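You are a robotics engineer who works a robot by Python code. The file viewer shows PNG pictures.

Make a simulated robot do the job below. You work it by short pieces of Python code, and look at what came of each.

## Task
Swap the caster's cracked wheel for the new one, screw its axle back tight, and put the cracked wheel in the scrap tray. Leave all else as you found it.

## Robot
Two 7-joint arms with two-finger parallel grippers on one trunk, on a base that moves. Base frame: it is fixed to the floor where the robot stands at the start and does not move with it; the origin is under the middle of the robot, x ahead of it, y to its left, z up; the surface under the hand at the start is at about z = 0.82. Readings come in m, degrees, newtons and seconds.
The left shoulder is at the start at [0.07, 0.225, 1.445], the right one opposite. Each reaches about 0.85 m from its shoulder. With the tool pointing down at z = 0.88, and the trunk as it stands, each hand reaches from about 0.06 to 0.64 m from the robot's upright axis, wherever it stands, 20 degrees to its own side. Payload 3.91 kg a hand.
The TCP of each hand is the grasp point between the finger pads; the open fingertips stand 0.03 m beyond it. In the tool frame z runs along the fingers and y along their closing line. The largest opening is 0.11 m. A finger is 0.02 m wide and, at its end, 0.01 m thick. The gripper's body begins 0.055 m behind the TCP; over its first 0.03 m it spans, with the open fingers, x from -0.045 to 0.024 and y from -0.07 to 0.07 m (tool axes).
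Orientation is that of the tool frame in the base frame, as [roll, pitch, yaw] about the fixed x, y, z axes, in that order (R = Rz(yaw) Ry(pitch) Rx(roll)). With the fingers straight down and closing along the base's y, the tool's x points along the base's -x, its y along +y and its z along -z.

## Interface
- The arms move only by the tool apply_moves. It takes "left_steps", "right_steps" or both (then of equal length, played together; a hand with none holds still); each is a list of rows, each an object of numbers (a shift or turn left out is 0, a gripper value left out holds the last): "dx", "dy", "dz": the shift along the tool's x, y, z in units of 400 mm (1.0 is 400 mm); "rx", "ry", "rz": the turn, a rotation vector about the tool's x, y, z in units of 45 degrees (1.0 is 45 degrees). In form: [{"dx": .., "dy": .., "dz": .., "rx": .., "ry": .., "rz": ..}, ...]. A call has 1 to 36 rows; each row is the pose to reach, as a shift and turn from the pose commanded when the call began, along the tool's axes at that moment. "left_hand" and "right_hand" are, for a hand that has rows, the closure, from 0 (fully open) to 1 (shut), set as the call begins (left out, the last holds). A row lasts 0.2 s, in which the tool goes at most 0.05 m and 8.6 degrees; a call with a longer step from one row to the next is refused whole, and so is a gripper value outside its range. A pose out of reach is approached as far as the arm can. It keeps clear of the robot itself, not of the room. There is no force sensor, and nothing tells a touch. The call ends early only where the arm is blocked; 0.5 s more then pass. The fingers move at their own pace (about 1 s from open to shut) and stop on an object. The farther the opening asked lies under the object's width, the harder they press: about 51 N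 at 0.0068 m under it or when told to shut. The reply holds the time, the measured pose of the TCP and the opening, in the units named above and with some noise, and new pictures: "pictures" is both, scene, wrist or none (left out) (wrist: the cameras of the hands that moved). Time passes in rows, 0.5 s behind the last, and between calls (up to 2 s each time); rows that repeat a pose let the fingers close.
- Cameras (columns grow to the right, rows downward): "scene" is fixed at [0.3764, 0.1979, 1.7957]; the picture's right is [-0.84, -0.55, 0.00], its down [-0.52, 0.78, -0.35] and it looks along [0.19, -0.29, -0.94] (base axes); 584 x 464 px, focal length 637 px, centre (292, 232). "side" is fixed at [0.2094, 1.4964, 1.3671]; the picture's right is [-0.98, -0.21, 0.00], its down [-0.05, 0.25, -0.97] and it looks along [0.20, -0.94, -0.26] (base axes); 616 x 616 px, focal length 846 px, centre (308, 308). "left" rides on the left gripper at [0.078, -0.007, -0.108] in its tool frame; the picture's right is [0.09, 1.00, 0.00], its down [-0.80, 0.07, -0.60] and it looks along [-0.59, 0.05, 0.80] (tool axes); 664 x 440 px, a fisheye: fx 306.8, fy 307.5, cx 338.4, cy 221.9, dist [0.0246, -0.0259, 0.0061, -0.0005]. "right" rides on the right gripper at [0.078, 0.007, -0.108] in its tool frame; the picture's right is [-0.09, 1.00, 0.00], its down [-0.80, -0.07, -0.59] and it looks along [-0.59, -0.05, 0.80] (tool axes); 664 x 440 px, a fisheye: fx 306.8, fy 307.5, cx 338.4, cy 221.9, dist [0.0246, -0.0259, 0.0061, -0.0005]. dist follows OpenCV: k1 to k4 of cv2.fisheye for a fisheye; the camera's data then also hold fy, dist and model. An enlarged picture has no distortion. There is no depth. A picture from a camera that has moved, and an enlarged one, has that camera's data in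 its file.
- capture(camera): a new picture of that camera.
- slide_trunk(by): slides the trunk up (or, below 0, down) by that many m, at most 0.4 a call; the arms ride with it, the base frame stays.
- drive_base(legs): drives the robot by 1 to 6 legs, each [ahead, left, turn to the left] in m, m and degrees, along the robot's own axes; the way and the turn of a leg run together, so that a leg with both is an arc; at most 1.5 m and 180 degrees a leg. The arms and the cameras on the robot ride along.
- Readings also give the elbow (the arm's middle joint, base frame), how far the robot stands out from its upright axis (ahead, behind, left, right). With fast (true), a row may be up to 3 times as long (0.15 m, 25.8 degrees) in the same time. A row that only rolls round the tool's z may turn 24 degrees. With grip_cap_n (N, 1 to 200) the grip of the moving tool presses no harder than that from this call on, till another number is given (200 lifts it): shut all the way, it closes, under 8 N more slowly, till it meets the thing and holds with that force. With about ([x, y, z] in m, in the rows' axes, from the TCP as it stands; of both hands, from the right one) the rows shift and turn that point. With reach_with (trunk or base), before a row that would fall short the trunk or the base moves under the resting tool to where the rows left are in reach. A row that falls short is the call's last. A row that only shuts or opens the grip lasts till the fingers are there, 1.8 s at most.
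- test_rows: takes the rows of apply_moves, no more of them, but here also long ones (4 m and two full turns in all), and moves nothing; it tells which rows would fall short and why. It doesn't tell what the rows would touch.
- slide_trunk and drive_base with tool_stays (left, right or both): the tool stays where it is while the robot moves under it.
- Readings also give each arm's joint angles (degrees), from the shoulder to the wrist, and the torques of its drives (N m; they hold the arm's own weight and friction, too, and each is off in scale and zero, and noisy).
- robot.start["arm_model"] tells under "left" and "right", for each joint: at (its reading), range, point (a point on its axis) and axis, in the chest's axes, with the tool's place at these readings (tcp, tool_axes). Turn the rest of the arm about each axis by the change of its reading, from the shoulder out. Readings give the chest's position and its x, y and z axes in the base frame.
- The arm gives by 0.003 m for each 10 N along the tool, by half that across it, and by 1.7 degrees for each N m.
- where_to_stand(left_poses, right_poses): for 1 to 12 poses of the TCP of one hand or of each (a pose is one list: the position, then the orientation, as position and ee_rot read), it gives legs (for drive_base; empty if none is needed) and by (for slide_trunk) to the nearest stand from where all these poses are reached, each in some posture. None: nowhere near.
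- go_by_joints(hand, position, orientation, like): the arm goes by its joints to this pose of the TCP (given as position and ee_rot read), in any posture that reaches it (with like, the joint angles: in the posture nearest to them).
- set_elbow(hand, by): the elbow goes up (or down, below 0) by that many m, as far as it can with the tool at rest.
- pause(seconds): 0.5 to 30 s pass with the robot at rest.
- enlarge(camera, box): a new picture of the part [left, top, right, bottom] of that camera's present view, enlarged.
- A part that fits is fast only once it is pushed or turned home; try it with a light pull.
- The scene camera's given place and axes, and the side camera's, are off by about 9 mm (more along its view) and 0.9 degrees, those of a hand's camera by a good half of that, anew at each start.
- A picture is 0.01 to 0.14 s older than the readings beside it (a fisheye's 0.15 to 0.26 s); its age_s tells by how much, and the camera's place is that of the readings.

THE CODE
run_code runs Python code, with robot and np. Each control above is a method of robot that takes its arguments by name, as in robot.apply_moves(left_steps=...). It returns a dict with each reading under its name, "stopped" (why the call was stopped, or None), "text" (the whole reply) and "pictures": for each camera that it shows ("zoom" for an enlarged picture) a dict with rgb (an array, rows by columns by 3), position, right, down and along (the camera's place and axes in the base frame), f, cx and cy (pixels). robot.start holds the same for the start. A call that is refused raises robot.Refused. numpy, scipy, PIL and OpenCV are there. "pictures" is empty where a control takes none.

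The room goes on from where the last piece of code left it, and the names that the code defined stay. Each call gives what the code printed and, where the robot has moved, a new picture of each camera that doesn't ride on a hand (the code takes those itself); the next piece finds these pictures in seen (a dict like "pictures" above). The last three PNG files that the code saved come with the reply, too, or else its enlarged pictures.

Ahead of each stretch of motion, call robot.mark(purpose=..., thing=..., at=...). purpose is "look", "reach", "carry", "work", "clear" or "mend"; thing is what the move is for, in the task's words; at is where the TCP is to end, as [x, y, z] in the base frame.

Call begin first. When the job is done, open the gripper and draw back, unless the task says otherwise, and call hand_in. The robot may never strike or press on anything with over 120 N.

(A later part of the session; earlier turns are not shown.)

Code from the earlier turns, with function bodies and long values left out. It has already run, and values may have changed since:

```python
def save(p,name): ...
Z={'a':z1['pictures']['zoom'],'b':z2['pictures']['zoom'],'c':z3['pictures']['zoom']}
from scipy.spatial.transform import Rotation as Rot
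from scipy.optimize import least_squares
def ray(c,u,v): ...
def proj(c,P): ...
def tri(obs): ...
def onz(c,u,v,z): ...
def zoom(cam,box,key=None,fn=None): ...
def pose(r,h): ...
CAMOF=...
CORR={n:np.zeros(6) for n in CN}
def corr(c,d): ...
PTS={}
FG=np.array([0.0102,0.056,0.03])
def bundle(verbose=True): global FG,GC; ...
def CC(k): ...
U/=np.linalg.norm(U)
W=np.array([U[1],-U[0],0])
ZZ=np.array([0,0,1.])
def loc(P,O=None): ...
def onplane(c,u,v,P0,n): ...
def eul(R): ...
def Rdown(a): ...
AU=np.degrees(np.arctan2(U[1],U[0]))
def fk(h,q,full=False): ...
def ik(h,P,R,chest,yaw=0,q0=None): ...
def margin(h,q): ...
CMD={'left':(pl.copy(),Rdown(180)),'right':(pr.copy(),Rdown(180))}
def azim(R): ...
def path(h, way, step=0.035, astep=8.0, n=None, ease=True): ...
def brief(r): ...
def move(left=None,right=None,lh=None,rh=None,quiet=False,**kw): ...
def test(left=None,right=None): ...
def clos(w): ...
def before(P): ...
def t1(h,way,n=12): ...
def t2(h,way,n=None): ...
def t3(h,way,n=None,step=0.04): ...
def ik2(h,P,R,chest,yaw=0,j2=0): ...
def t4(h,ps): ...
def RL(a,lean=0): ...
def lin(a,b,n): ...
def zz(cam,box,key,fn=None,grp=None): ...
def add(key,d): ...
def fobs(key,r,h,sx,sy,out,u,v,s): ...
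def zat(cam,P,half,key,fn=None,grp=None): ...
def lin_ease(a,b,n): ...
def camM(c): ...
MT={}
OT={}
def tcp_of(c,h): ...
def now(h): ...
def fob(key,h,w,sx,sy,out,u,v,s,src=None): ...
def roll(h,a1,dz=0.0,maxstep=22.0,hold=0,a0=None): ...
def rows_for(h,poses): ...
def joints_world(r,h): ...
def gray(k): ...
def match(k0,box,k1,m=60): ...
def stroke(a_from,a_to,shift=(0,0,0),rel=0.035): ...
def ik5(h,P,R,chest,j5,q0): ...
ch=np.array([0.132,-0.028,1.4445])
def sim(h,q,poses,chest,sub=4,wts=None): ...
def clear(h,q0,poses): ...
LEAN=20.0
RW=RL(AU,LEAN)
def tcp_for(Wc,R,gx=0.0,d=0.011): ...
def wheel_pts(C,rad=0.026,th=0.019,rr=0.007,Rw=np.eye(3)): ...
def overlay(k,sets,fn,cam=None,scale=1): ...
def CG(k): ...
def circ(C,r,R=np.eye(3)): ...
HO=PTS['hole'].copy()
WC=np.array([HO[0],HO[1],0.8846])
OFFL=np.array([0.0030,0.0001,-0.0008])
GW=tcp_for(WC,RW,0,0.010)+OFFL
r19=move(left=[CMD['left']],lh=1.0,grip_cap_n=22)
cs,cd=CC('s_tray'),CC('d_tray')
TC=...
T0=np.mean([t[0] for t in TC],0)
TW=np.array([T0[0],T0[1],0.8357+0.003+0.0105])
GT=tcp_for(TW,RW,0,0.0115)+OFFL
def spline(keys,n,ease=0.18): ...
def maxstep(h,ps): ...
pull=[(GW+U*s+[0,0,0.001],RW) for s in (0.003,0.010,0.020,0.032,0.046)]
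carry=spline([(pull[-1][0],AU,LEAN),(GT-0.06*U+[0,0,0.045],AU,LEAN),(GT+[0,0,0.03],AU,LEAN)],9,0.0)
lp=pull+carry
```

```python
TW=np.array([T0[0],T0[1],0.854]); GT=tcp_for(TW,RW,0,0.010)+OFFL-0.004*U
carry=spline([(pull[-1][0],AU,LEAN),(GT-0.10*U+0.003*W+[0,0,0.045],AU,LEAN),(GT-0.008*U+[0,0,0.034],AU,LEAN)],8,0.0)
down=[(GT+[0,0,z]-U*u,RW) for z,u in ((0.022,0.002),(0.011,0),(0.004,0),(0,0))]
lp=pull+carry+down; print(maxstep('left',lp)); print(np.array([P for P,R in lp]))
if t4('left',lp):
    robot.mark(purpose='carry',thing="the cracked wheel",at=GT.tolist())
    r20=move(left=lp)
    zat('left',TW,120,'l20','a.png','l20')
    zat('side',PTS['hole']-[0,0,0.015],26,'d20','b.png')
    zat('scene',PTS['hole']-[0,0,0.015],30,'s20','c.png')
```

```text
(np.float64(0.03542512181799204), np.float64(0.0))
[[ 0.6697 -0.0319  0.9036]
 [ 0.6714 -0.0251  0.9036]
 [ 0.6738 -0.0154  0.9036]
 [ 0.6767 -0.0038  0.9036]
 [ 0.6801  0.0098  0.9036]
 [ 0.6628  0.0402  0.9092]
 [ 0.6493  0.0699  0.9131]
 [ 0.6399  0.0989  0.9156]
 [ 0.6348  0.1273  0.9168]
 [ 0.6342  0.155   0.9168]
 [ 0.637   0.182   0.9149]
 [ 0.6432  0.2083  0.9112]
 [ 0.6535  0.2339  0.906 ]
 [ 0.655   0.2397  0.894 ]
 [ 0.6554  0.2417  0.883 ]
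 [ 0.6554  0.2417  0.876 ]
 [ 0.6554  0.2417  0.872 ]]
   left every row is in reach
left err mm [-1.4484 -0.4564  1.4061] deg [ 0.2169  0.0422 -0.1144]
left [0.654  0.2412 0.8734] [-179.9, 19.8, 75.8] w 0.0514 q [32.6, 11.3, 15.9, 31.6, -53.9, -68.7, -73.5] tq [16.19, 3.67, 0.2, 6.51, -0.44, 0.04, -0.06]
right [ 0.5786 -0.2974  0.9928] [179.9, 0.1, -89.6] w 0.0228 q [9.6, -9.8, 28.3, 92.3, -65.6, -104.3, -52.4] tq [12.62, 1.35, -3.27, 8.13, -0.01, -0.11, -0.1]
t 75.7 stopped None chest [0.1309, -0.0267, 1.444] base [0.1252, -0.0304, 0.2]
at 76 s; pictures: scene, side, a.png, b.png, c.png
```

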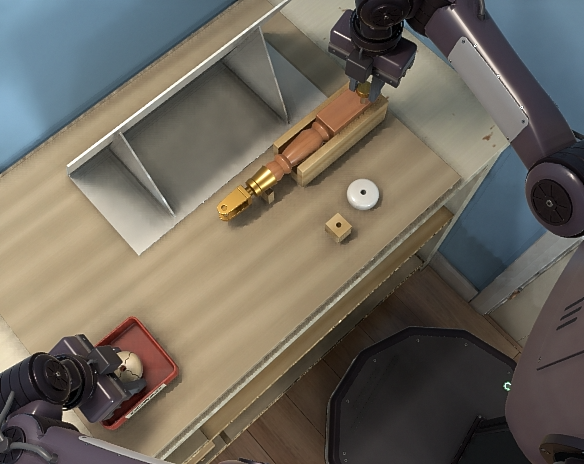

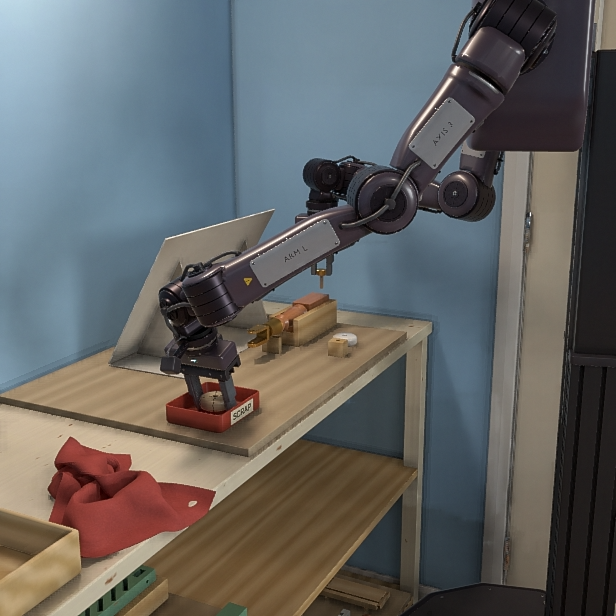

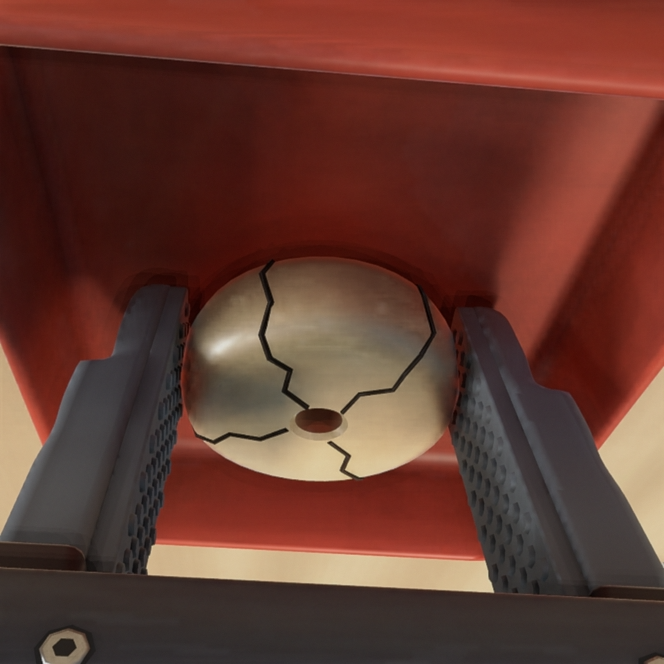

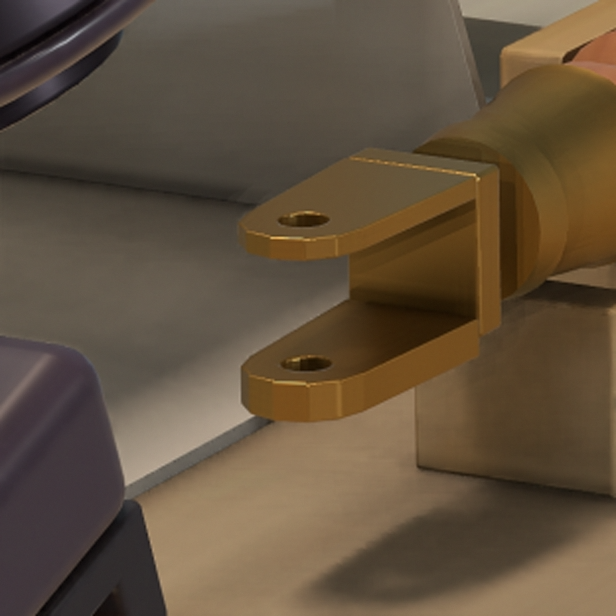

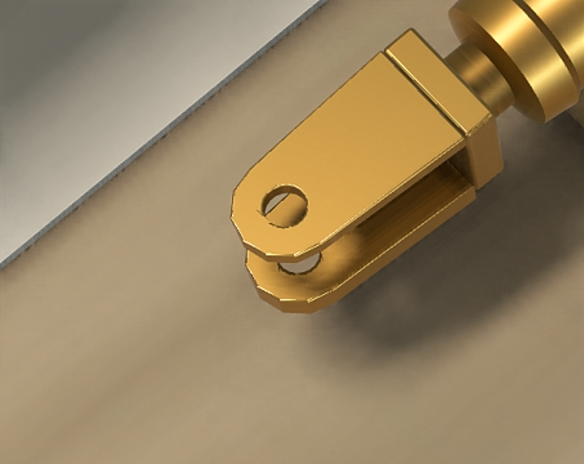

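```python
cs,cd=CC('s20'),CC('d20')
HT,e=tri([(cs,285,206),(cd,303.5,219)]); print('top hole',HT,e,'prev',HO)
dv=HO-cd['position']; dv[2]=0; dv/=np.linalg.norm(dv)
for nm,uv,off in [('top hole',(303.5,219),0),('low hole',(306,363),0),('top plate front top',(303,238),-.0113),('top plate front bot',(303,260),-.0113),('low front top',(306,383),-.0113),('low front bot',(306,421),-.0113)]:
    print(nm,loc(onplane(cd,*uv,HO+dv*off,dv),HO))
NW=PTS['wh']-[0,0,0.0095]; NW[2]=0.8357+0.0098; print(NW)
for lean in (20,24):
  for az in (AU,AU-10,AU+8):
    R=RL(az,lean); GN=tcp_for(NW,R,0.002,0.006)+OFFL
    up=[(GT+[0,0,z],RW) for z in (0.012,0.035)]
    way=spline([(GT+[0,0,0.035],AU,LEAN),(GT-0.08*U-0.03*W+[0,0,0.06],AU,LEAN),([0.555,-0.04,0.925],az,lean),(GN+0.012*U+[0,0,0.04],az,lean)],18,0.0)
    lp=up+way+lin((way[-1][0],az,lean),(GN,az,lean),4); print(lean,az,maxstep('left',lp)); t4('left',lp)
```

```text
top hole [ 0.6643 -0.0414  0.9014] [0. 0.] prev [ 0.6643 -0.0416  0.9011]
top hole [  0.0493   0.084  901.326 ]
low hole [  0.0672   0.1145 876.3786]
top plate front top [  9.8649  -5.5164 901.3561]
top plate front bot [  9.8994  -5.4576 897.5814]
low front top [  9.8428  -5.5541 876.3855]
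low front bot [  9.9027  -5.4521 869.8126]
[ 0.5079 -0.1999  0.8455]
20 75.8803970668651 (np.float64(0.029933321463175986), np.float64(0.0))
   left every row is in reach
20 65.8803970668651 (np.float64(0.029934802010097416), np.float64(1.8856772917955147))
   left 24 the arm would meet the robot's body; short by 0.004 m and 0.0 degrees [23] [([0.514, -0.191, 0.878], 66), ([0.514, -0.191, 0.878], 66)]
20 83.8803970668651 (np.float64(0.029938692713137448), np.float64(1.5085601621860238))
   left every row is in reach
24 75.8803970668651 (np.float64(0.029866151192796887), np.float64(0.7532236101422216))
   left every row is in reach
24 65.8803970668651 (np.float64(0.029868034381720518), np.float64(2.028267225468491))
   left 24 the arm would meet the robot's body; short by 0.008 m and 0.0 degrees [24] [([0.514, -0.193, 0.867], 66), ([0.514, -0.193, 0.867], 66)]
24 83.8803970668651 (np.float64(0.029873027953529113), np.float64(1.6844122479859884))
   left every row is in reach
at 76 s; pictures: scene, side
```

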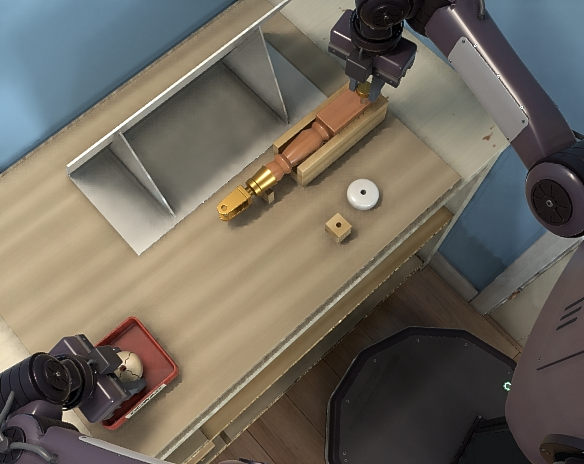

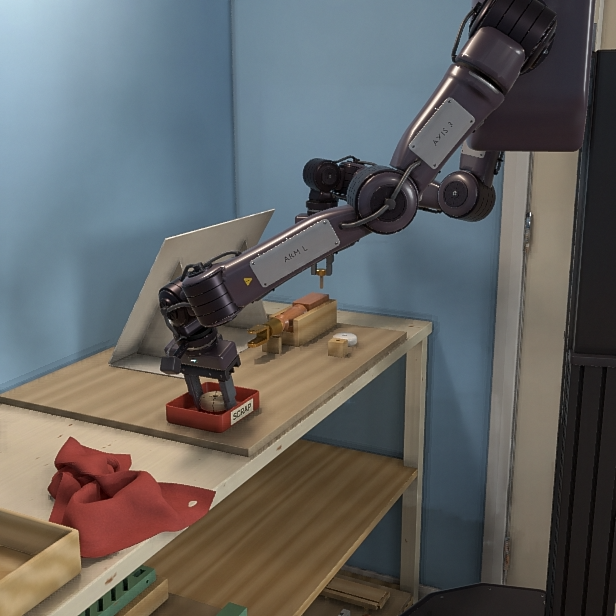

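```python
AZN=AU+3; RN=RL(AZN,LEAN); GN=tcp_for(NW,RN,0.002,0.006)+OFFL
robot.mark(purpose='clear',thing="the cracked wheel",at=(GT+[0,0,0.035]).tolist())
r21=move(left=[(GT-[0,0,0.002],RW)],lh=clos(0.064),quiet=True); print(r21['left_grip_width'],r21['t'])
up=[(GT+[0,0,z],RW) for z in (0.008,0.032)]
PN=GN+0.008*U+[0,0,0.028]
way=spline([(GT+[0,0,0.032],AU,LEAN),(GT-0.07*U-0.025*W+[0,0,0.058],AU,LEAN),([0.56,-0.03,0.93],AZN,LEAN),(GN+0.055*U+[0,0,0.05],AZN,LEAN),(PN,AZN,LEAN)],17,0.0)
lp=up+way; print(maxstep('left',lp)); print(np.array([P for P,R in lp]))
if r21['left_grip_width']>0.06 and t4('left',lp+lin((PN,AZN,LEAN),(GN,AZN,LEAN),3)):
    robot.mark(purpose='reach',thing="the new wheel",at=PN.tolist())
    r22=move(left=lp,lh=clos(0.068))
    now('left')
    zat('left',NW,105,'l22','a.png','l22')
    zat('side',NW+[0,0,0.015],34,'d22','b.png')
    print(proj(CC('l22'),PTS['wh']))
```

```text
0.0641 76.4
(np.float64(0.03472984503106817), np.float64(0.655444880994406))
[[ 0.6554  0.2417  0.88  ]
 [ 0.6554  0.2417  0.904 ]
 [ 0.6419  0.226   0.9147]
 [ 0.6291  0.2079  0.9241]
 [ 0.6176  0.1874  0.9296]
 [ 0.6078  0.1638  0.93  ]
 [ 0.599   0.1354  0.93  ]
 [ 0.5909  0.1037  0.93  ]
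 [ 0.5833  0.0701  0.93  ]
 [ 0.576   0.0361  0.93  ]
 [ 0.5686  0.0034  0.93  ]
 [ 0.561  -0.0266  0.93  ]
 [ 0.5528 -0.054   0.9294]
 [ 0.5442 -0.0806  0.9273]
 [ 0.536  -0.1059  0.9241]
 [ 0.5287 -0.1293  0.9201]
 [ 0.5229 -0.1503  0.9152]
 [ 0.518  -0.169   0.9066]
 [ 0.5141 -0.1858  0.8959]]
   left every row is in reach
left err mm [-3.1987 -1.8944 -0.2367] deg [ 0.0981 -0.0192  0.1196]
left [ 0.5109 -0.1877  0.8957] [-180.0, 19.9, 79.0] w 0.0684 q [32.0, -6.7, -60.5, 52.0, -53.6, -41.7, 7.7] tq [12.1, -6.94, 2.89, 6.37, 0.13, 0.42, -0.08]
right [ 0.578  -0.298   0.9928] [179.9, 0.2, -89.6] w 0.0228 q [9.6, -9.9, 28.3, 92.3, -65.6, -104.4, -52.4] tq [12.74, 1.25, -3.68, 8.2, -0.01, -0.13, -0.06]
t 82.5 stopped None chest [0.1301, -0.0292, 1.445] base [0.1252, -0.0304, 0.2]
left now [ 0.5118 -0.1895  0.8954] err mm [-2.2502 -3.6521 -0.5851] deg [ 0.1783 -0.0023  0.15  ] age 0.224
[328.5879 400.7813]
at 83 s; pictures: scene, side, a.png, b.png
```

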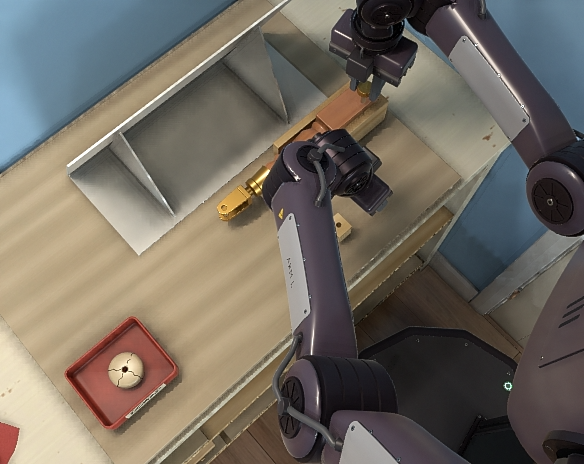

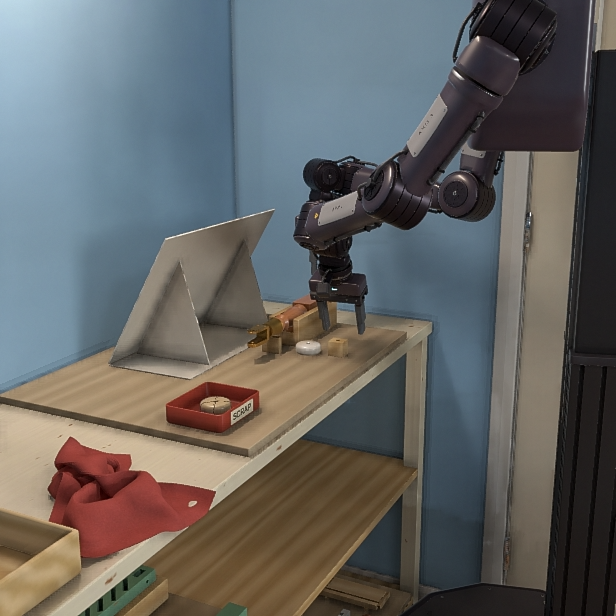

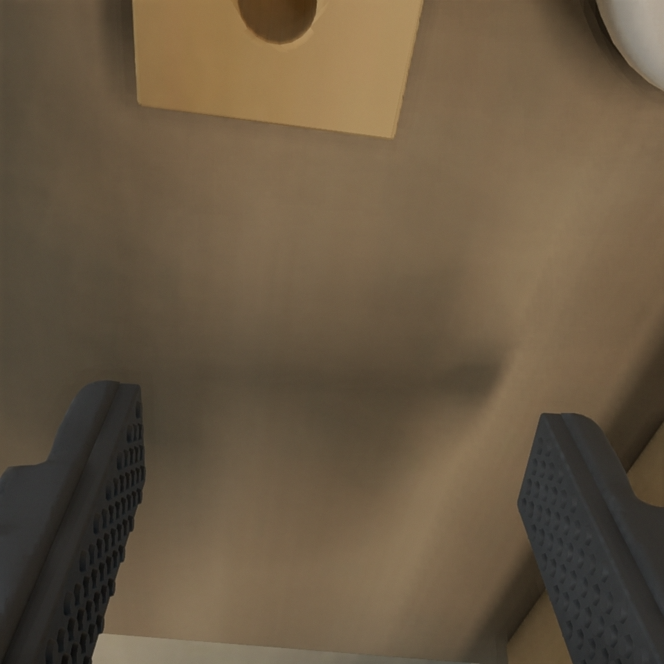

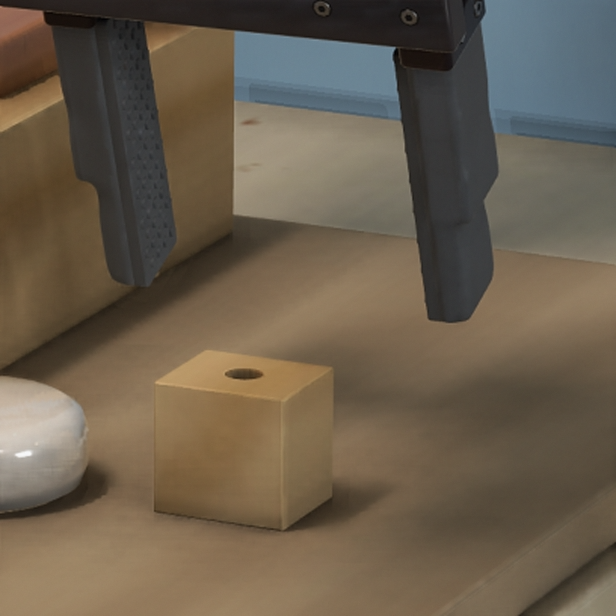

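```python
print(r22['text'])
p=robot.capture(camera='left')['pictures']['left']; save(p,'l.png'); Z['l22o']=p; CAMOF['l22o']='left'
zz('side',[275,310,365,380],'d22b','a.png')
zz('scene',[250,150,390,260],'s22','b.png')
print([ (n,proj(CC('d22b'),PTS[n]).round()) for n in ('bh','b++','b-+','c-+','C-+')])
```

```text
t: 82.5
left_position: [0.5109, -0.1877, 0.8957]
left_ee_rot: [-180.0, 19.9, 79.0]
left_grip_width: 0.0684
left_joint angles: [32.0, -6.7, -60.5, 52.0, -53.6, -41.7, 7.7]
left_joint torques: [12.1, -6.94, 2.89, 6.37, 0.13, 0.42, -0.08]
left_elbow: [0.3617, 0.1466, 1.1974]
right_position: [0.578, -0.298, 0.9928]
right_ee_rot: [179.9, 0.2, -89.6]
right_grip_width: 0.0228
right_joint angles: [9.6, -9.9, 28.3, 92.3, -65.6, -104.4, -52.4]
right_joint torques: [12.74, 1.25, -3.68, 8.2, -0.01, -0.13, -0.06]
right_elbow: [0.2651, -0.2097, 1.1524]
left joints allow a turn about the tool's z of: [250.0, -20.0]
trunk travel left (down, up): [-0.94, 0.0]
robot x, y, heading: [0.1252, -0.0304, 0.2]
stands out: [0.508, 0.265, 0.284, 0.375]
chest position: [0.1301, -0.0292, 1.445]
chest axes: [[1.0, 0.0017, -0.0035], [-0.0017, 1.0, 0.0012], [0.0035, -0.0012, 1.0]]
[('bh', array([431., 276.])), ('b++', array([363., 282.])), ('b-+', array([461., 296.])), ('c-+', array([164., 137.])), ('C-+', array([166., 321.]))]
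at 83 s; pictures: l.png, a.png, b.png
```

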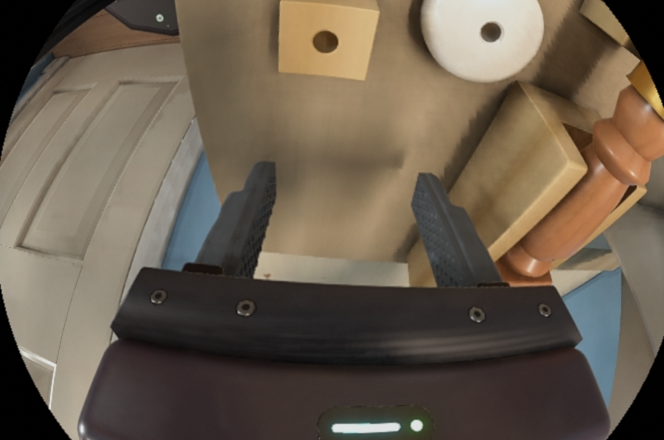

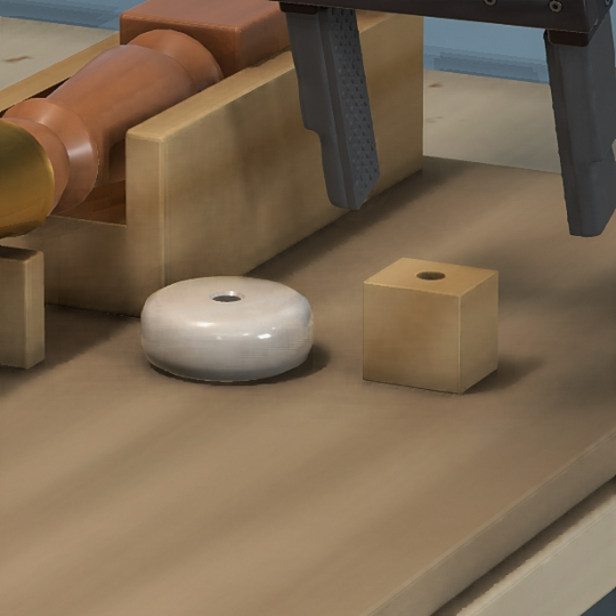

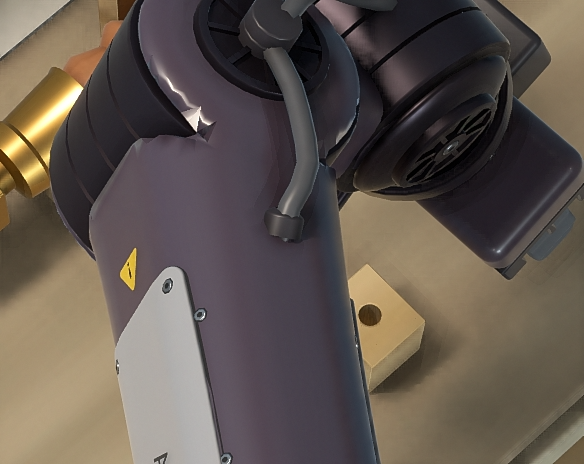

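```python
zz('left',[400,0,570,110],'l22b','a.png','l22')
zz('left',[260,0,400,100],'l22c','b.png','l22')
c=CC('l22o'); print(tri([(c,491,32),(CC('d22b'),227.5,297)]))
for n in ('bh','b--','b+-'): print(n,proj(CC('l22c'),PTS[n]))
print(proj(CC('l22b'),PTS['C-+']))
```

```text
(array([ 0.5714, -0.127 ,  0.8551]), array([0., 0.]))
bh [308.6465 333.4748]
b-- [112.5801 478.9205]
b+- [474.8621 527.014 ]
[316.6623 478.423 ]
at 83 s; pictures: a.png, b.png
```

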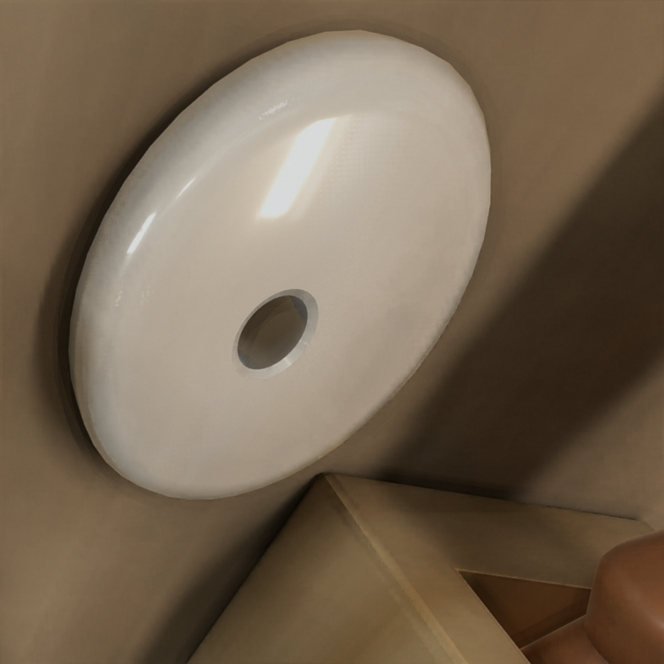

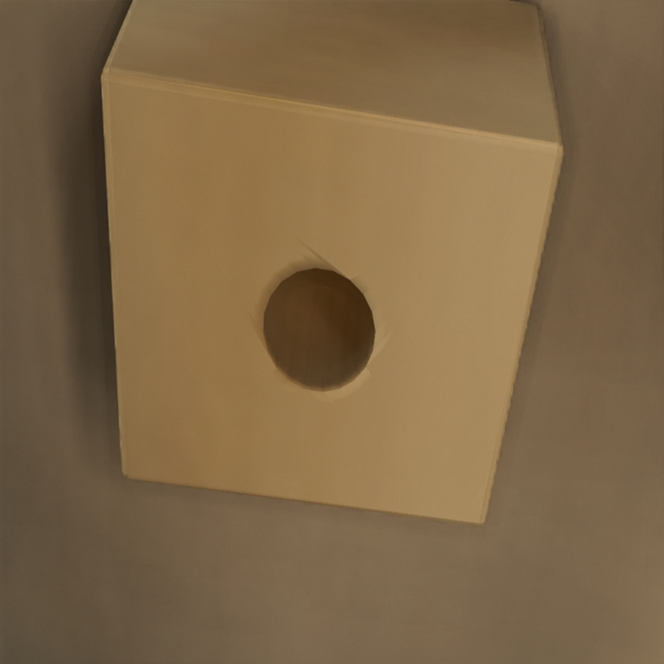

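```python
add('l22b',{'w2':(276,332),'C-+':(325,474)}); add('d22b',{'w2':(227.5,297),'bh':(431,276),'b++':(363,283),'b-+':(461,296),'c-+':(162,139),'B-+':(461,393)})
add('l22c',{'bh':(319,329),'b--':(124,476),'b+-':(484,523),'b++':(563,147),'b-+':(102,76)})
for a in [('l22','left',.0684,1,-1,0,140,386,2.5),('l22','left',.0684,1,1,0,542,414,2.5),('l22','left',.0684,-1,1,0,518,502,2.5),('d22b','left',.0684,1,1,0,358,209,3,'l22'),('d22b','left',.0684,1,-1,0,567,235,3,'l22')]: fob(*a)
add('l18',{'hole':(328,411),'k2-':(240,511),'k2+':(376,517)}); add('d18',{'hole':(305,227)})
bundle(False); print(PTS['w2'],PTS['hole'],PTS['B--'],GC['l22'],GC['l18'],FG)
NW=PTS['w2']-[0,0,0.0096]
post=[tri([(CC('a'),*a),(CC('b'),*b)]) for a,b in [((430,206),(369,326)),((458,181),(386,320)),((434,253),(370,437))]]
print([ (loc(p[0],NW),p[1]) for p in post])
ob=[]
def box(c0,c1,O):  # local mm ranges (u,w,z) about O
    g=np.stack(np.meshgrid(*[np.linspace(a,b,max(2,int(abs(b-a)/2)+1)) for a,b in zip(c0,c1)]),-1).reshape(-1,3)/1000
    return np.array([O[0],O[1],0])+g[:,:1]*U+g[:,1:2]*W+g[:,2:]*ZZ
b=loc(PTS['bh'],NW); cr=loc(PTS['c-+'],NW); po=loc(post[0][0],NW); ho=loc(PTS['hole'],NW); print(b,cr,po,ho)
OB={'block':box((b[0]-14,b[1]-16,836),(b[0]+14,b[1]+16,866),NW),'cradle':box((cr[0]-100,cr[1],836),(cr[0],cr[1]+10,896),NW),'post':box((po[0]-12,po[1],836),(po[0],po[1]+10,po[2]),NW),
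    'leg':box((-120,ho[1]-19,868),(ho[0]-50,ho[1],910),NW),'fork':box((ho[0]-50,ho[1]-13,870),(ho[0]+12,ho[1],902),NW)}
def hand_clear(P,R,w,OBS_=None):
    bx=[((-.01,s*w/2,0.006),(.01,s*(w/2+.0105),0.03)) for s in(1,-1)]+[((-.011,s*w/2,-.055),(.011,s*(w/2+.016),0.006)) for s in(1,-1)]+[((-.045,-.07,-.11),(.024,.07,-.055)),((.06,-.025,-.13),(.1,.012,-.09))]
    out={}
    for n,X in (OBS_ or OB).items():
        q=(X-P)@R; d=9
        for a,b in bx:
            lo=np.minimum(a,b);hi=np.maximum(a,b); d=min(d,np.linalg.norm(np.maximum(0,np.maximum(lo-q,q-hi)),axis=1).min())
        out[n]=round(d*1000,1)
    return out
for az in (66,76,86,100,115,130,140,150,160):
    R=RL(az,LEAN); Pg=tcp_for(NW,R,0.002,0.006); print(az,hand_clear(Pg,R,0.061))
```

```text
[ 0.5716 -0.1275  0.8552] [ 0.6643 -0.0416  0.9015] [ 0.4908 -0.1359  0.8358] [-0.0004  0.0002 -0.0001 -0.0008 -0.0023  0.0001] [-0.0001 -0.001   0.0001  0.0023 -0.0002  0.    ] [0.0096 0.0559 0.03  ]
[(array([ 34.8133,  49.2086, 870.4397]), array([0.0001, 0.0001])), (array([ 23.8482,  49.7143, 869.3437]), array([0.0002, 0.0002])), (array([ 34.7839,  49.5599, 835.8091]), array([0.0001, 0.0001]))]
[-14.0377 -60.4104 865.8809] [-24.7976  34.2622 894.4238] [ 34.8133  49.2086 870.4397] [105.875   68.9789 901.4678]
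66 {'block': np.float64(1.7), 'cradle': np.float64(4.6), 'post': np.float64(11.6), 'leg': np.float64(0.0), 'fork': np.float64(19.9)}
76 {'block': np.float64(0.0), 'cradle': np.float64(11.5), 'post': np.float64(4.7), 'leg': np.float64(2.3), 'fork': np.float64(13.1)}
86 {'block': np.float64(0.0), 'cradle': np.float64(17.1), 'post': np.float64(6.0), 'leg': np.float64(2.7), 'fork': np.float64(10.3)}
100 {'block': np.float64(0.0), 'cradle': np.float64(25.1), 'post': np.float64(7.7), 'leg': np.float64(5.2), 'fork': np.float64(15.4)}
115 {'block': np.float64(0.0), 'cradle': np.float64(33.8), 'post': np.float64(9.3), 'leg': np.float64(10.2), 'fork': np.float64(24.8)}
130 {'block': np.float64(3.3), 'cradle': np.float64(41.3), 'post': np.float64(14.4), 'leg': np.float64(17.9), 'fork': np.float64(31.4)}
140 {'block': np.float64(10.1), 'cradle': np.float64(35.6), 'post': np.float64(19.3), 'leg': np.float64(24.3), 'fork': np.float64(34.7)}
150 {'block': np.float64(17.0), 'cradle': np.float64(29.8), 'post': np.float64(25.2), 'leg': np.float64(30.3), 'fork': np.float64(39.6)}
160 {'block': np.float64(22.8), 'cradle': np.float64(24.1), 'post': np.float64(32.1), 'leg': np.float64(37.3), 'fork': np.float64(46.4)}
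at 83 s; pictures: none, as the robot has not moved
```

```python
HO=PTS['hole'].copy(); WF=np.array([HO[0],HO[1],HO[2]-0.0145])
P0=CMD['left'][0]
for az in (145,152,160):
    R=RL(az,LEAN); GN=tcp_for(NW,R,0.002,0.006)+OFFL; PN=GN+[0,0,0.035]
    way=spline([(P0,AZN,LEAN),(P0+[0.008,0.018,0.03],AZN+12,LEAN),(GN+[-0.008,-0.008,0.055],az-12,LEAN),(PN,az,LEAN)],13,0.1)
    GF=tcp_for(WF,RW,0.002,0.006)+OFFL
    back=lin((GN,az,LEAN),(GN+[0,0,0.04],az,LEAN),2)+spline([(GN+[0,0,0.04],az,LEAN),(GF+0.06*U-0.05*W+[0,0,0.01],AU+20,LEAN),(GF+0.05*U,AU,LEAN)],12,0)+lin((GF+0.05*U,AU,LEAN),(GF,AU,LEAN),3)
    print(az,maxstep('left',way),min(min(hand_clear(P-OFFL,R,0.068).values()) for P,R in way))
    t4('left',way+lin((PN,az,LEAN),(GN,az,LEAN),3)+back)
    Q=sim('left',r22['left_joint angles'],way+lin((PN,az,LEAN),(GN,az,LEAN),3)+back,ch); print(np.round(Q[[4,8,12,15,22,29,32]]))
```

```text
145 (np.float64(0.013891272669455784), np.float64(7.174764161871849)) 16.7
   left every row is in reach
[[ 26.   0. -55.  68. -51. -51.  25.]
 [ 22.   3. -54.  73. -35. -58.  37.]
 [ 21.   3. -57.  70. -22. -59.  44.]
 [ 22.   1. -60.  62. -18. -53.  42.]
 [ 25.  17. -42.  72. -57. -43.  26.]
 [ 57.  -5. -46.   5. -62. -24. -27.]
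 [ 56.  -9. -50.   7. -60. -24. -21.]]
152 (np.float64(0.014723912328502555), np.float64(8.074211441725328)) 17.4
   left every row is in reach
[[ 25.   1. -54.  68. -49. -52.  26.]
 [ 21.   3. -55.  74. -31. -60.  40.]
 [ 20.   2. -58.  70. -17. -61.  47.]
 [ 22.   0. -61.  62. -14. -55.  47.]
 [ 24.  17. -41.  73. -56. -44.  28.]
 [ 57.  -5. -46.   5. -62. -24. -27.]
 [ 56.  -9. -49.   7. -60. -24. -21.]]
160 (np.float64(0.015634299335958227), np.float64(9.089708882650529)) 18.6
   left every row is in reach
[[ 25.   1. -55.  69. -48. -53.  27.]
 [ 20.   2. -56.  74. -26. -62.  43.]
 [ 20.   1. -60.  70. -12. -63.  52.]
 [ 21.  -1. -62.  62.  -9. -57.  51.]
 [ 22.  17. -41.  75. -54. -46.  30.]
 [ 57.  -5. -46.   5. -62. -24. -27.]
 [ 56.  -9. -49.   8. -60. -24. -21.]]
at 83 s; pictures: scene, side
```

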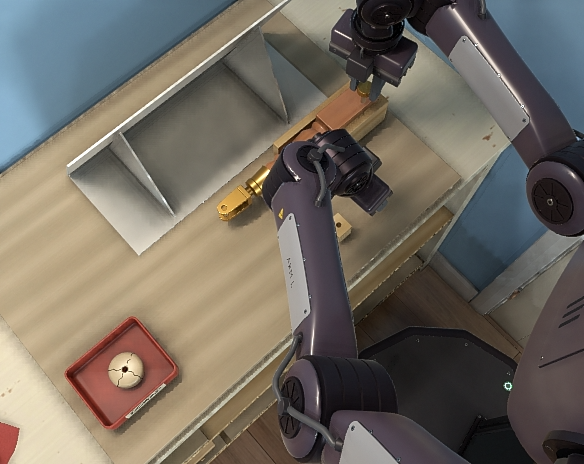

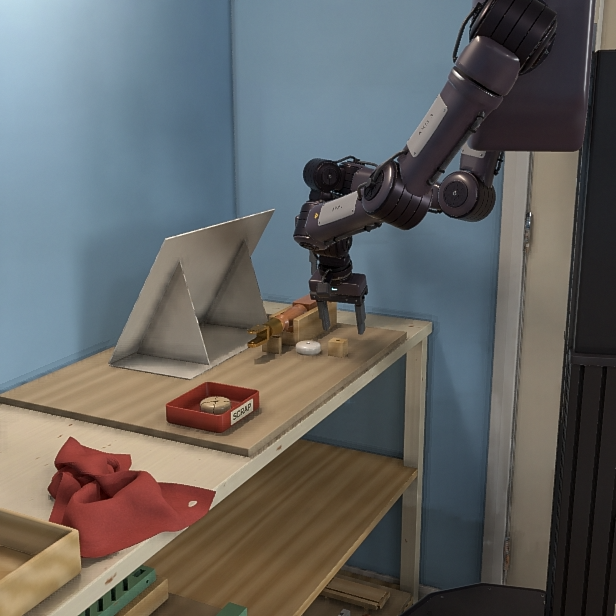

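```python
AZN2=148; RN=RL(AZN2,LEAN); GN=tcp_for(NW,RN,0.002,0.006)+OFFL+[0,0.0015,0.001]; PN=GN+[0,0,0.028]
way=spline([(P0,AZN,LEAN),(P0+[0.008,0.018,0.025],AZN+14,LEAN),(GN+[-0.008,-0.008,0.048],AZN2-12,LEAN),(PN,AZN2,LEAN)],12,0.1)
print(maxstep('left',way),[min(hand_clear(P-OFFL,R,0.068).values()) for P,R in way])
if maxstep('left',way)[1]<8.55 and t4('left',way):
    robot.mark(purpose='mend',thing="the new wheel",at=PN.tolist())
    r23=move(left=way,lh=clos(0.066))
    now('left')
    zat('left',NW,105,'l23','a.png','l23')
    zat('side',NW+[0,0,0.015],34,'d23','b.png')
    print(proj(CC('l23'),PTS['w2']),proj(CC('d23'),PTS['w2']))
```

```text
(np.float64(0.01214598087481592), np.float64(7.993173628051857)) [np.float64(28.7), np.float64(29.7), np.float64(27.3), np.float64(24.1), np.float64(19.7), np.float64(16.9), np.float64(23.7), np.float64(24.2), np.float64(23.0), np.float64(23.0), np.float64(23.3), np.float64(23.9)]
   left every row is in reach
left err mm [-1.9251 -0.9741  1.2457] deg [0.3452 0.0201 0.1021]
left [ 0.5673 -0.1235  0.8983] [179.7, 19.8, 148.0] w 0.0663 q [20.2, 2.5, -57.5, 70.2, -18.3, -59.6, 43.9] tq [10.35, -5.64, 2.05, 7.33, 0.42, 0.25, -0.09]
right [ 0.578  -0.298   0.9928] [179.9, 0.2, -89.6] w 0.0228 q [9.7, -9.8, 28.3, 92.2, -65.6, -104.4, -52.4] tq [12.72, 1.06, -3.14, 8.15, -0.02, -0.12, -0.11]
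t 85.4 stopped None chest [0.1299, -0.029, 1.445] base [0.1252, -0.0304, 0.2]
left now [ 0.5678 -0.1235  0.8951] err mm [-1.4429 -0.9942 -1.9926] deg [0.4173 0.0881 0.0775] age 0.222
[325.8833 405.6999] [310.3163 329.7471]
at 85 s; pictures: scene, side, a.png, b.png
```

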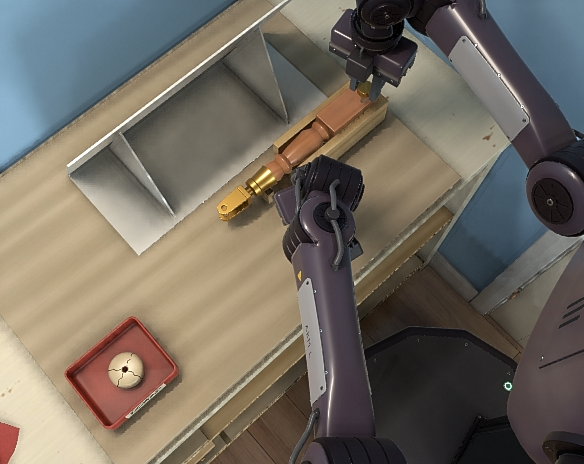

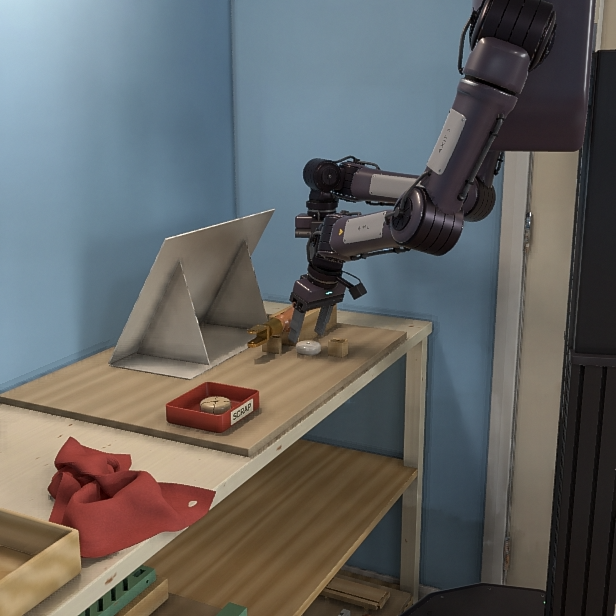

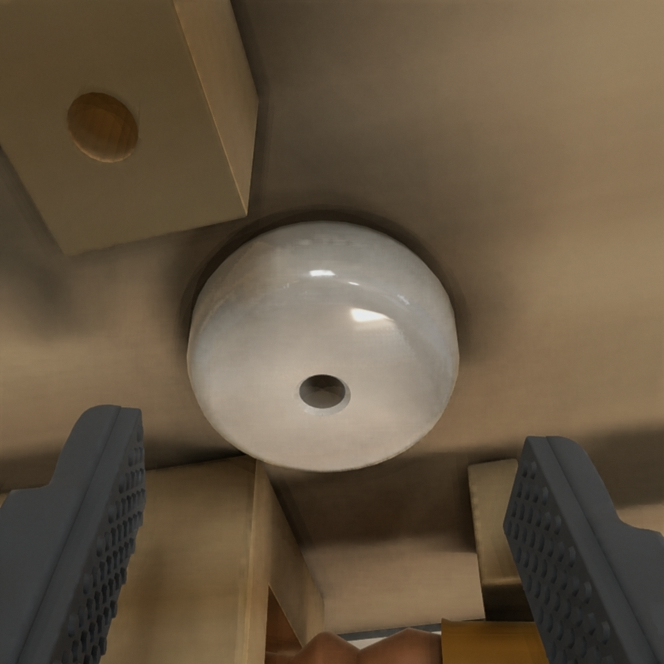

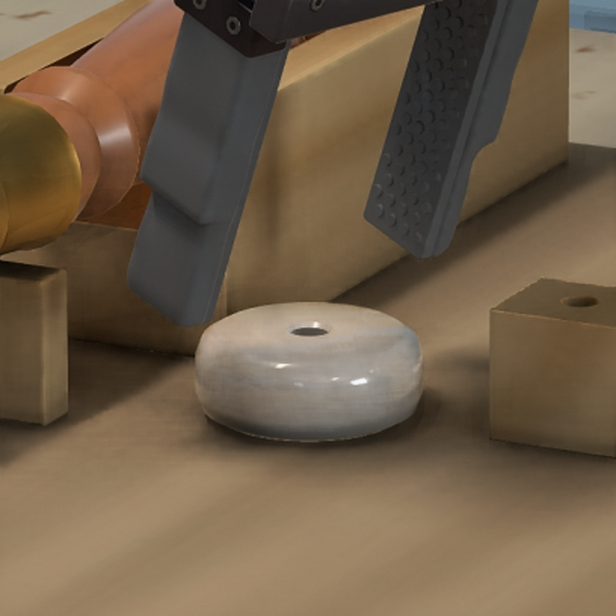

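```python
def cam_at(k,h,p,R):
    c={a:b for a,b in Z[k].items() if a!='rgb'}; M=R@MT[h]
    c['position']=p+R@OT[h]; c['right'],c['down'],c['along']=M.T
    return corr(c,CORR[h])
def solve_hand(h,r,k,pts,fing=(),extra=None):
    p1,R1=pose(r,h); p2,R2=tcp_of(Z[k],h); p0=(p1+p2)/2; R0_=Rot.from_matrix([R1,R2]).mean().as_matrix(); w=r[h+'_grip_width']
    def f(x):
        p=p0+x[:3]; R=Rot.from_rotvec(x[3:]).as_matrix()@R0_; res=list(x[:3]/0.0012)+list(x[3:]/np.radians(0.12))
        for kk,P,uv in pts: res+=list((proj(cam_at(kk,h,p,R),P)-uv)/1.5)
        for kk,sx,sy,uv in fing: res+=list((proj(CC(kk),p+R@np.array([sx*FG[0],sy*(FG[1]-0.055+w/2),FG[2]]))-uv)/2.5)
        return np.array(res)
    s=least_squares(f,np.zeros(6),x_scale=0.001); p=p0+s.x[:3]; R=Rot.from_rotvec(s.x[3:]).as_matrix()@R0_
    print('hand',p,'vs cmd',(p-CMD[h][0])*1000,'res',np.round(s.fun,1)); return p,R
p,R=solve_hand('left',r23,'l23',[('l23',PTS['w2'],(324,394)),('l23',PTS['bh'],(102,127)),('l23',PTS['b++'],(246,216)),('l23',PTS['b+-'],(66,254)),('l23',PTS['C-+'],(258,458))],[('d23',1,-1,(420,259)),('d23',-1,-1,(362,217))])
overlay('d23',[(wheel_pts(PTS['w2']-[0,0,0.0097],th=0.0194,rr=0.007),(0,255,0))],'a.png')
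overlay('l23',[(wheel_pts(PTS['w2']-[0,0,0.0097],th=0.0194,rr=0.007),(0,255,0))],'b.png',cam=cam_at('l23','left',p,R))
tgt=tcp_for(NW,RN,0.002,0.0058); GN=CMD['left'][0]+(tgt-p); print(tgt,GN,'lowest corner',(tgt+RN@np.array([0.0097,0,0.03]))[2])
```

```text
hand [ 0.5685 -0.1234  0.8972] vs cmd [-0.727  -0.8422  0.1292] res [ 0.8  0.1  0.4 -0.3  0.5 -1.2 -0.1  0.8  1.  -0.6  0.9 -0.1 -0.6  1.  -2.3 -1.7  0.   0.5  0.4  0.2]
[ 0.5662 -0.1241  0.869 ] [ 0.5669 -0.1232  0.8689] lowest corner 0.8375339107647639
at 85 s; pictures: a.png, b.png
```

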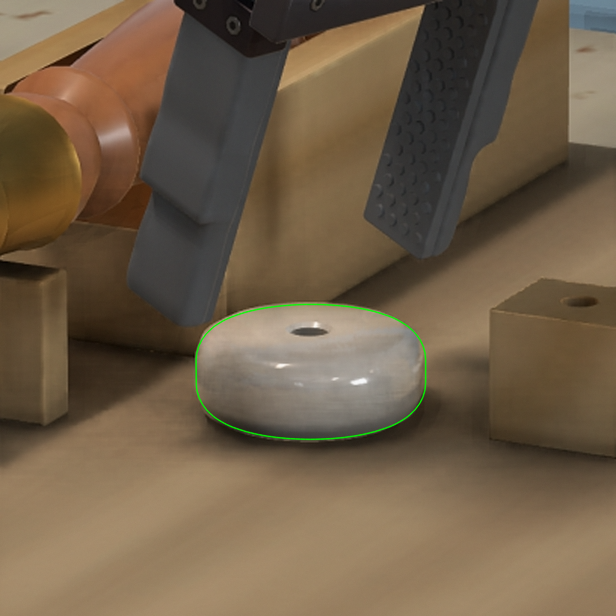

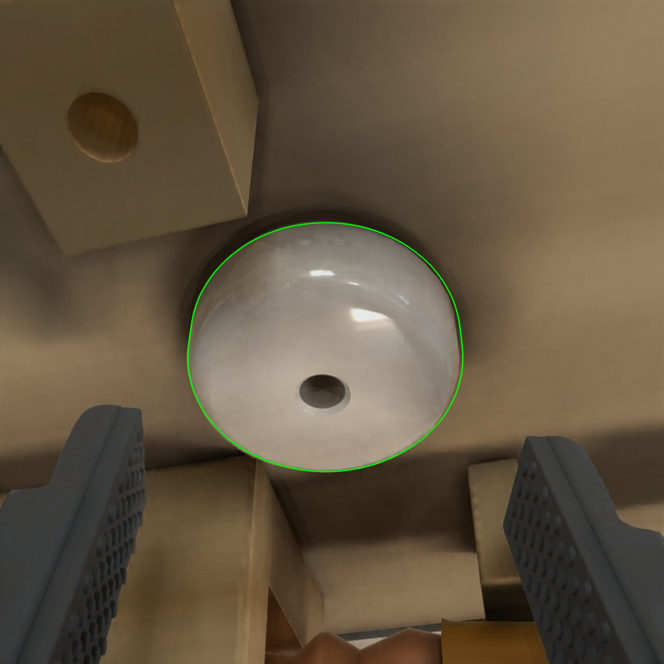

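```python
lp=lin_ease((CMD['left'][0],AZN2,LEAN),(GN,AZN2,LEAN),4)
if t4('left',lp):
    robot.mark(purpose='reach',thing="the new wheel",at=GN.tolist())
    r24=move(left=lp)
    zat('left',NW,105,'l24','a.png','l24')
    zat('side',NW+[0,0,0.005],28,'d24','b.png')
    p,R=now('left')
    print(proj(CC('l24'),PTS['w2']),proj(CC('d24'),PTS['w2']))
```

```text
left every row is in reach
left err mm [-2.8941 -1.8525  1.6869] deg [0.3452 0.0198 0.0021]
left [ 0.564  -0.1251  0.8706] [179.7, 19.8, 147.9] w 0.0663 q [20.7, 1.4, -60.0, 64.6, -15.3, -55.2, 42.9] tq [11.24, -6.67, 2.29, 6.87, 0.42, 0.31, -0.04]
right [ 0.578  -0.2979  0.9928] [179.9, 0.2, -89.6] w 0.0228 q [9.7, -9.8, 28.3, 92.2, -65.6, -104.4, -52.4] tq [12.9, 1.13, -3.2, 8.01, -0.01, -0.11, -0.1]
t 86.5 stopped None chest [0.1298, -0.0289, 1.445] base [0.1252, -0.0304, 0.2]
left now [ 0.5658 -0.1247  0.8695] err mm [-1.0467 -1.4512  0.5671] deg [ 0.2346  0.0575 -0.0043] age 0.226
[323.7581 397.211 ] [310.8127 279.3584]
at 86 s; pictures: scene, side, a.png, b.png
```

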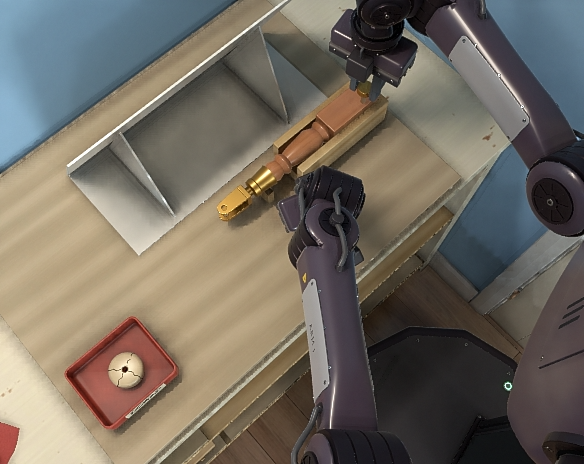

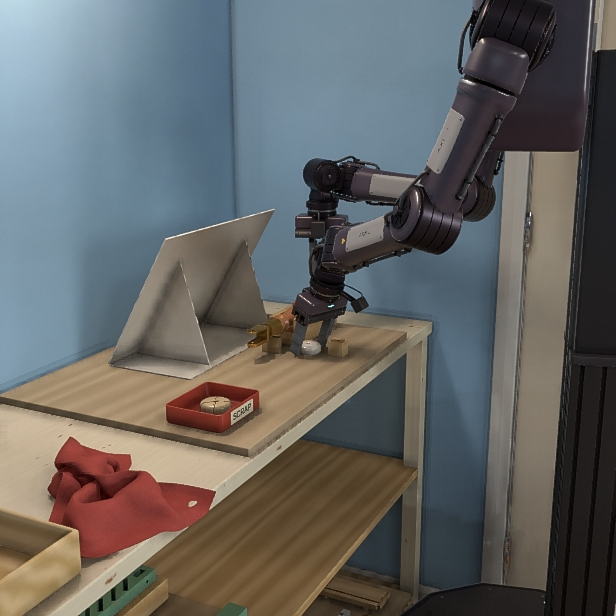

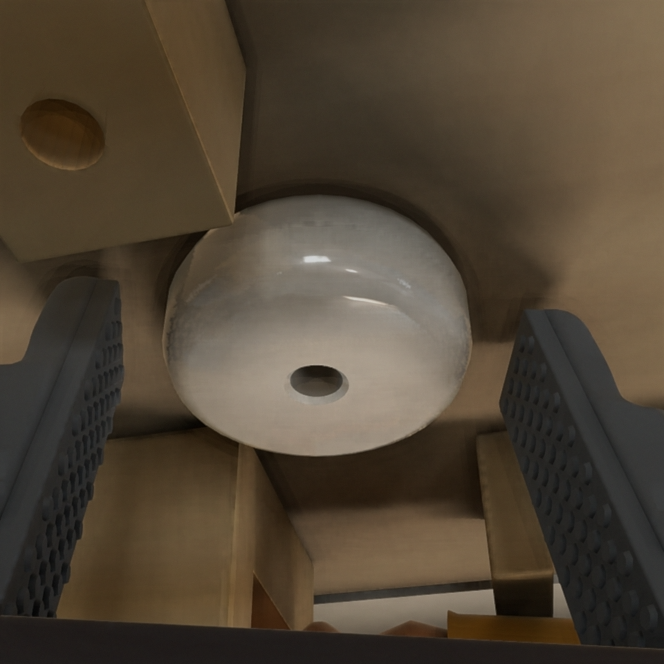

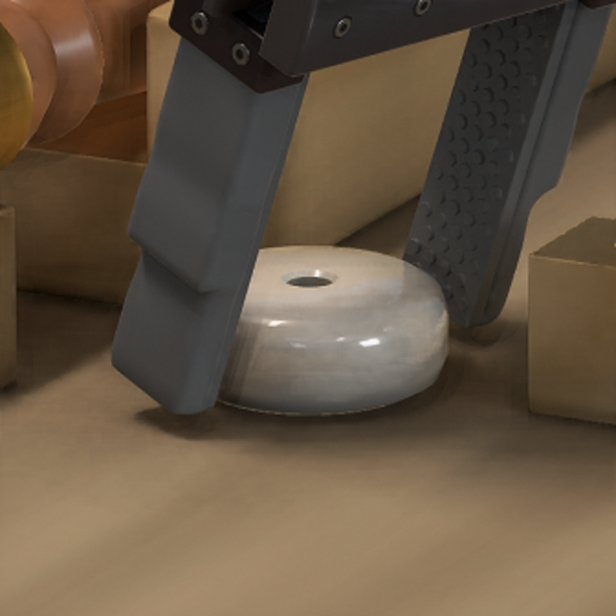

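```python
p,R=solve_hand('left',r24,'l24',[('l24',PTS['w2'],(317,384)),('l24',PTS['bh'],(63,134)),('l24',PTS['b++'],(234,221)),('l24',PTS['b+-'],(21,262))],[('d24',1,-1,(468,329))])
print('wheel centre in tool',R.T@(NW-p)*1000,'lowest corner',(p+R@np.array([0.0097,0,0.03]))[2], 'board',PTS['B--'][2])
```

```text
hand [ 0.5656 -0.1238  0.8725] vs cmd [-1.2804 -0.5776  3.5669] res [ 0.6  0.9  2.   0.6  0.5 -0.2  1.7  0.6  0.  -0.6 -0.3  2.  -0.3  0.2 -3.5 -3.3]
wheel centre in tool [ 2.4701 -0.0512 27.6511] lowest corner 0.8409667807704893 board 0.8358304734238364
at 86 s; pictures: none, as the robot has not moved
```

```python
GN2=CMD['left'][0]+[0.0003,0,-0.0024]
robot.mark(purpose='reach',thing="the new wheel",at=GN2.tolist())
r25a=move(left=[(GN2,RN)]*2,quiet=True)
r25=move(left=[(GN2,RN)],lh=1.0,grip_cap_n=35)
zat('left',NW,105,'l25','a.png','l25')
zat('side',NW+[0,0,0.005],28,'d25','b.png')
p,R=now('left')
```

```text
left err mm [-1.6941  0.0475  1.4869] deg [ 0.2655  0.0697 -0.0319]
left [ 0.5655 -0.1232  0.868 ] [179.8, 19.8, 147.9] w 0.0497 q [20.9, 1.1, -59.9, 63.7, -15.3, -54.6, 42.8] tq [11.11, -6.12, 2.38, 7.11, 0.5, 0.3, -0.07]
right [ 0.578  -0.2979  0.9928] [179.9, 0.2, -89.6] w 0.0228 q [9.7, -9.8, 28.3, 92.2, -65.6, -104.4, -52.4] tq [12.65, 0.88, -3.19, 8.32, -0.03, -0.11, -0.1]
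t 89.3 stopped None chest [0.1298, -0.0288, 1.445] base [0.1252, -0.0304, 0.2]
left now [ 0.5666 -0.124   0.8672] err mm [-0.5649 -0.7531  0.675 ] deg [0.2933 0.0801 0.0081] age 0.22
at 89 s; pictures: scene, side, a.png, b.png
```

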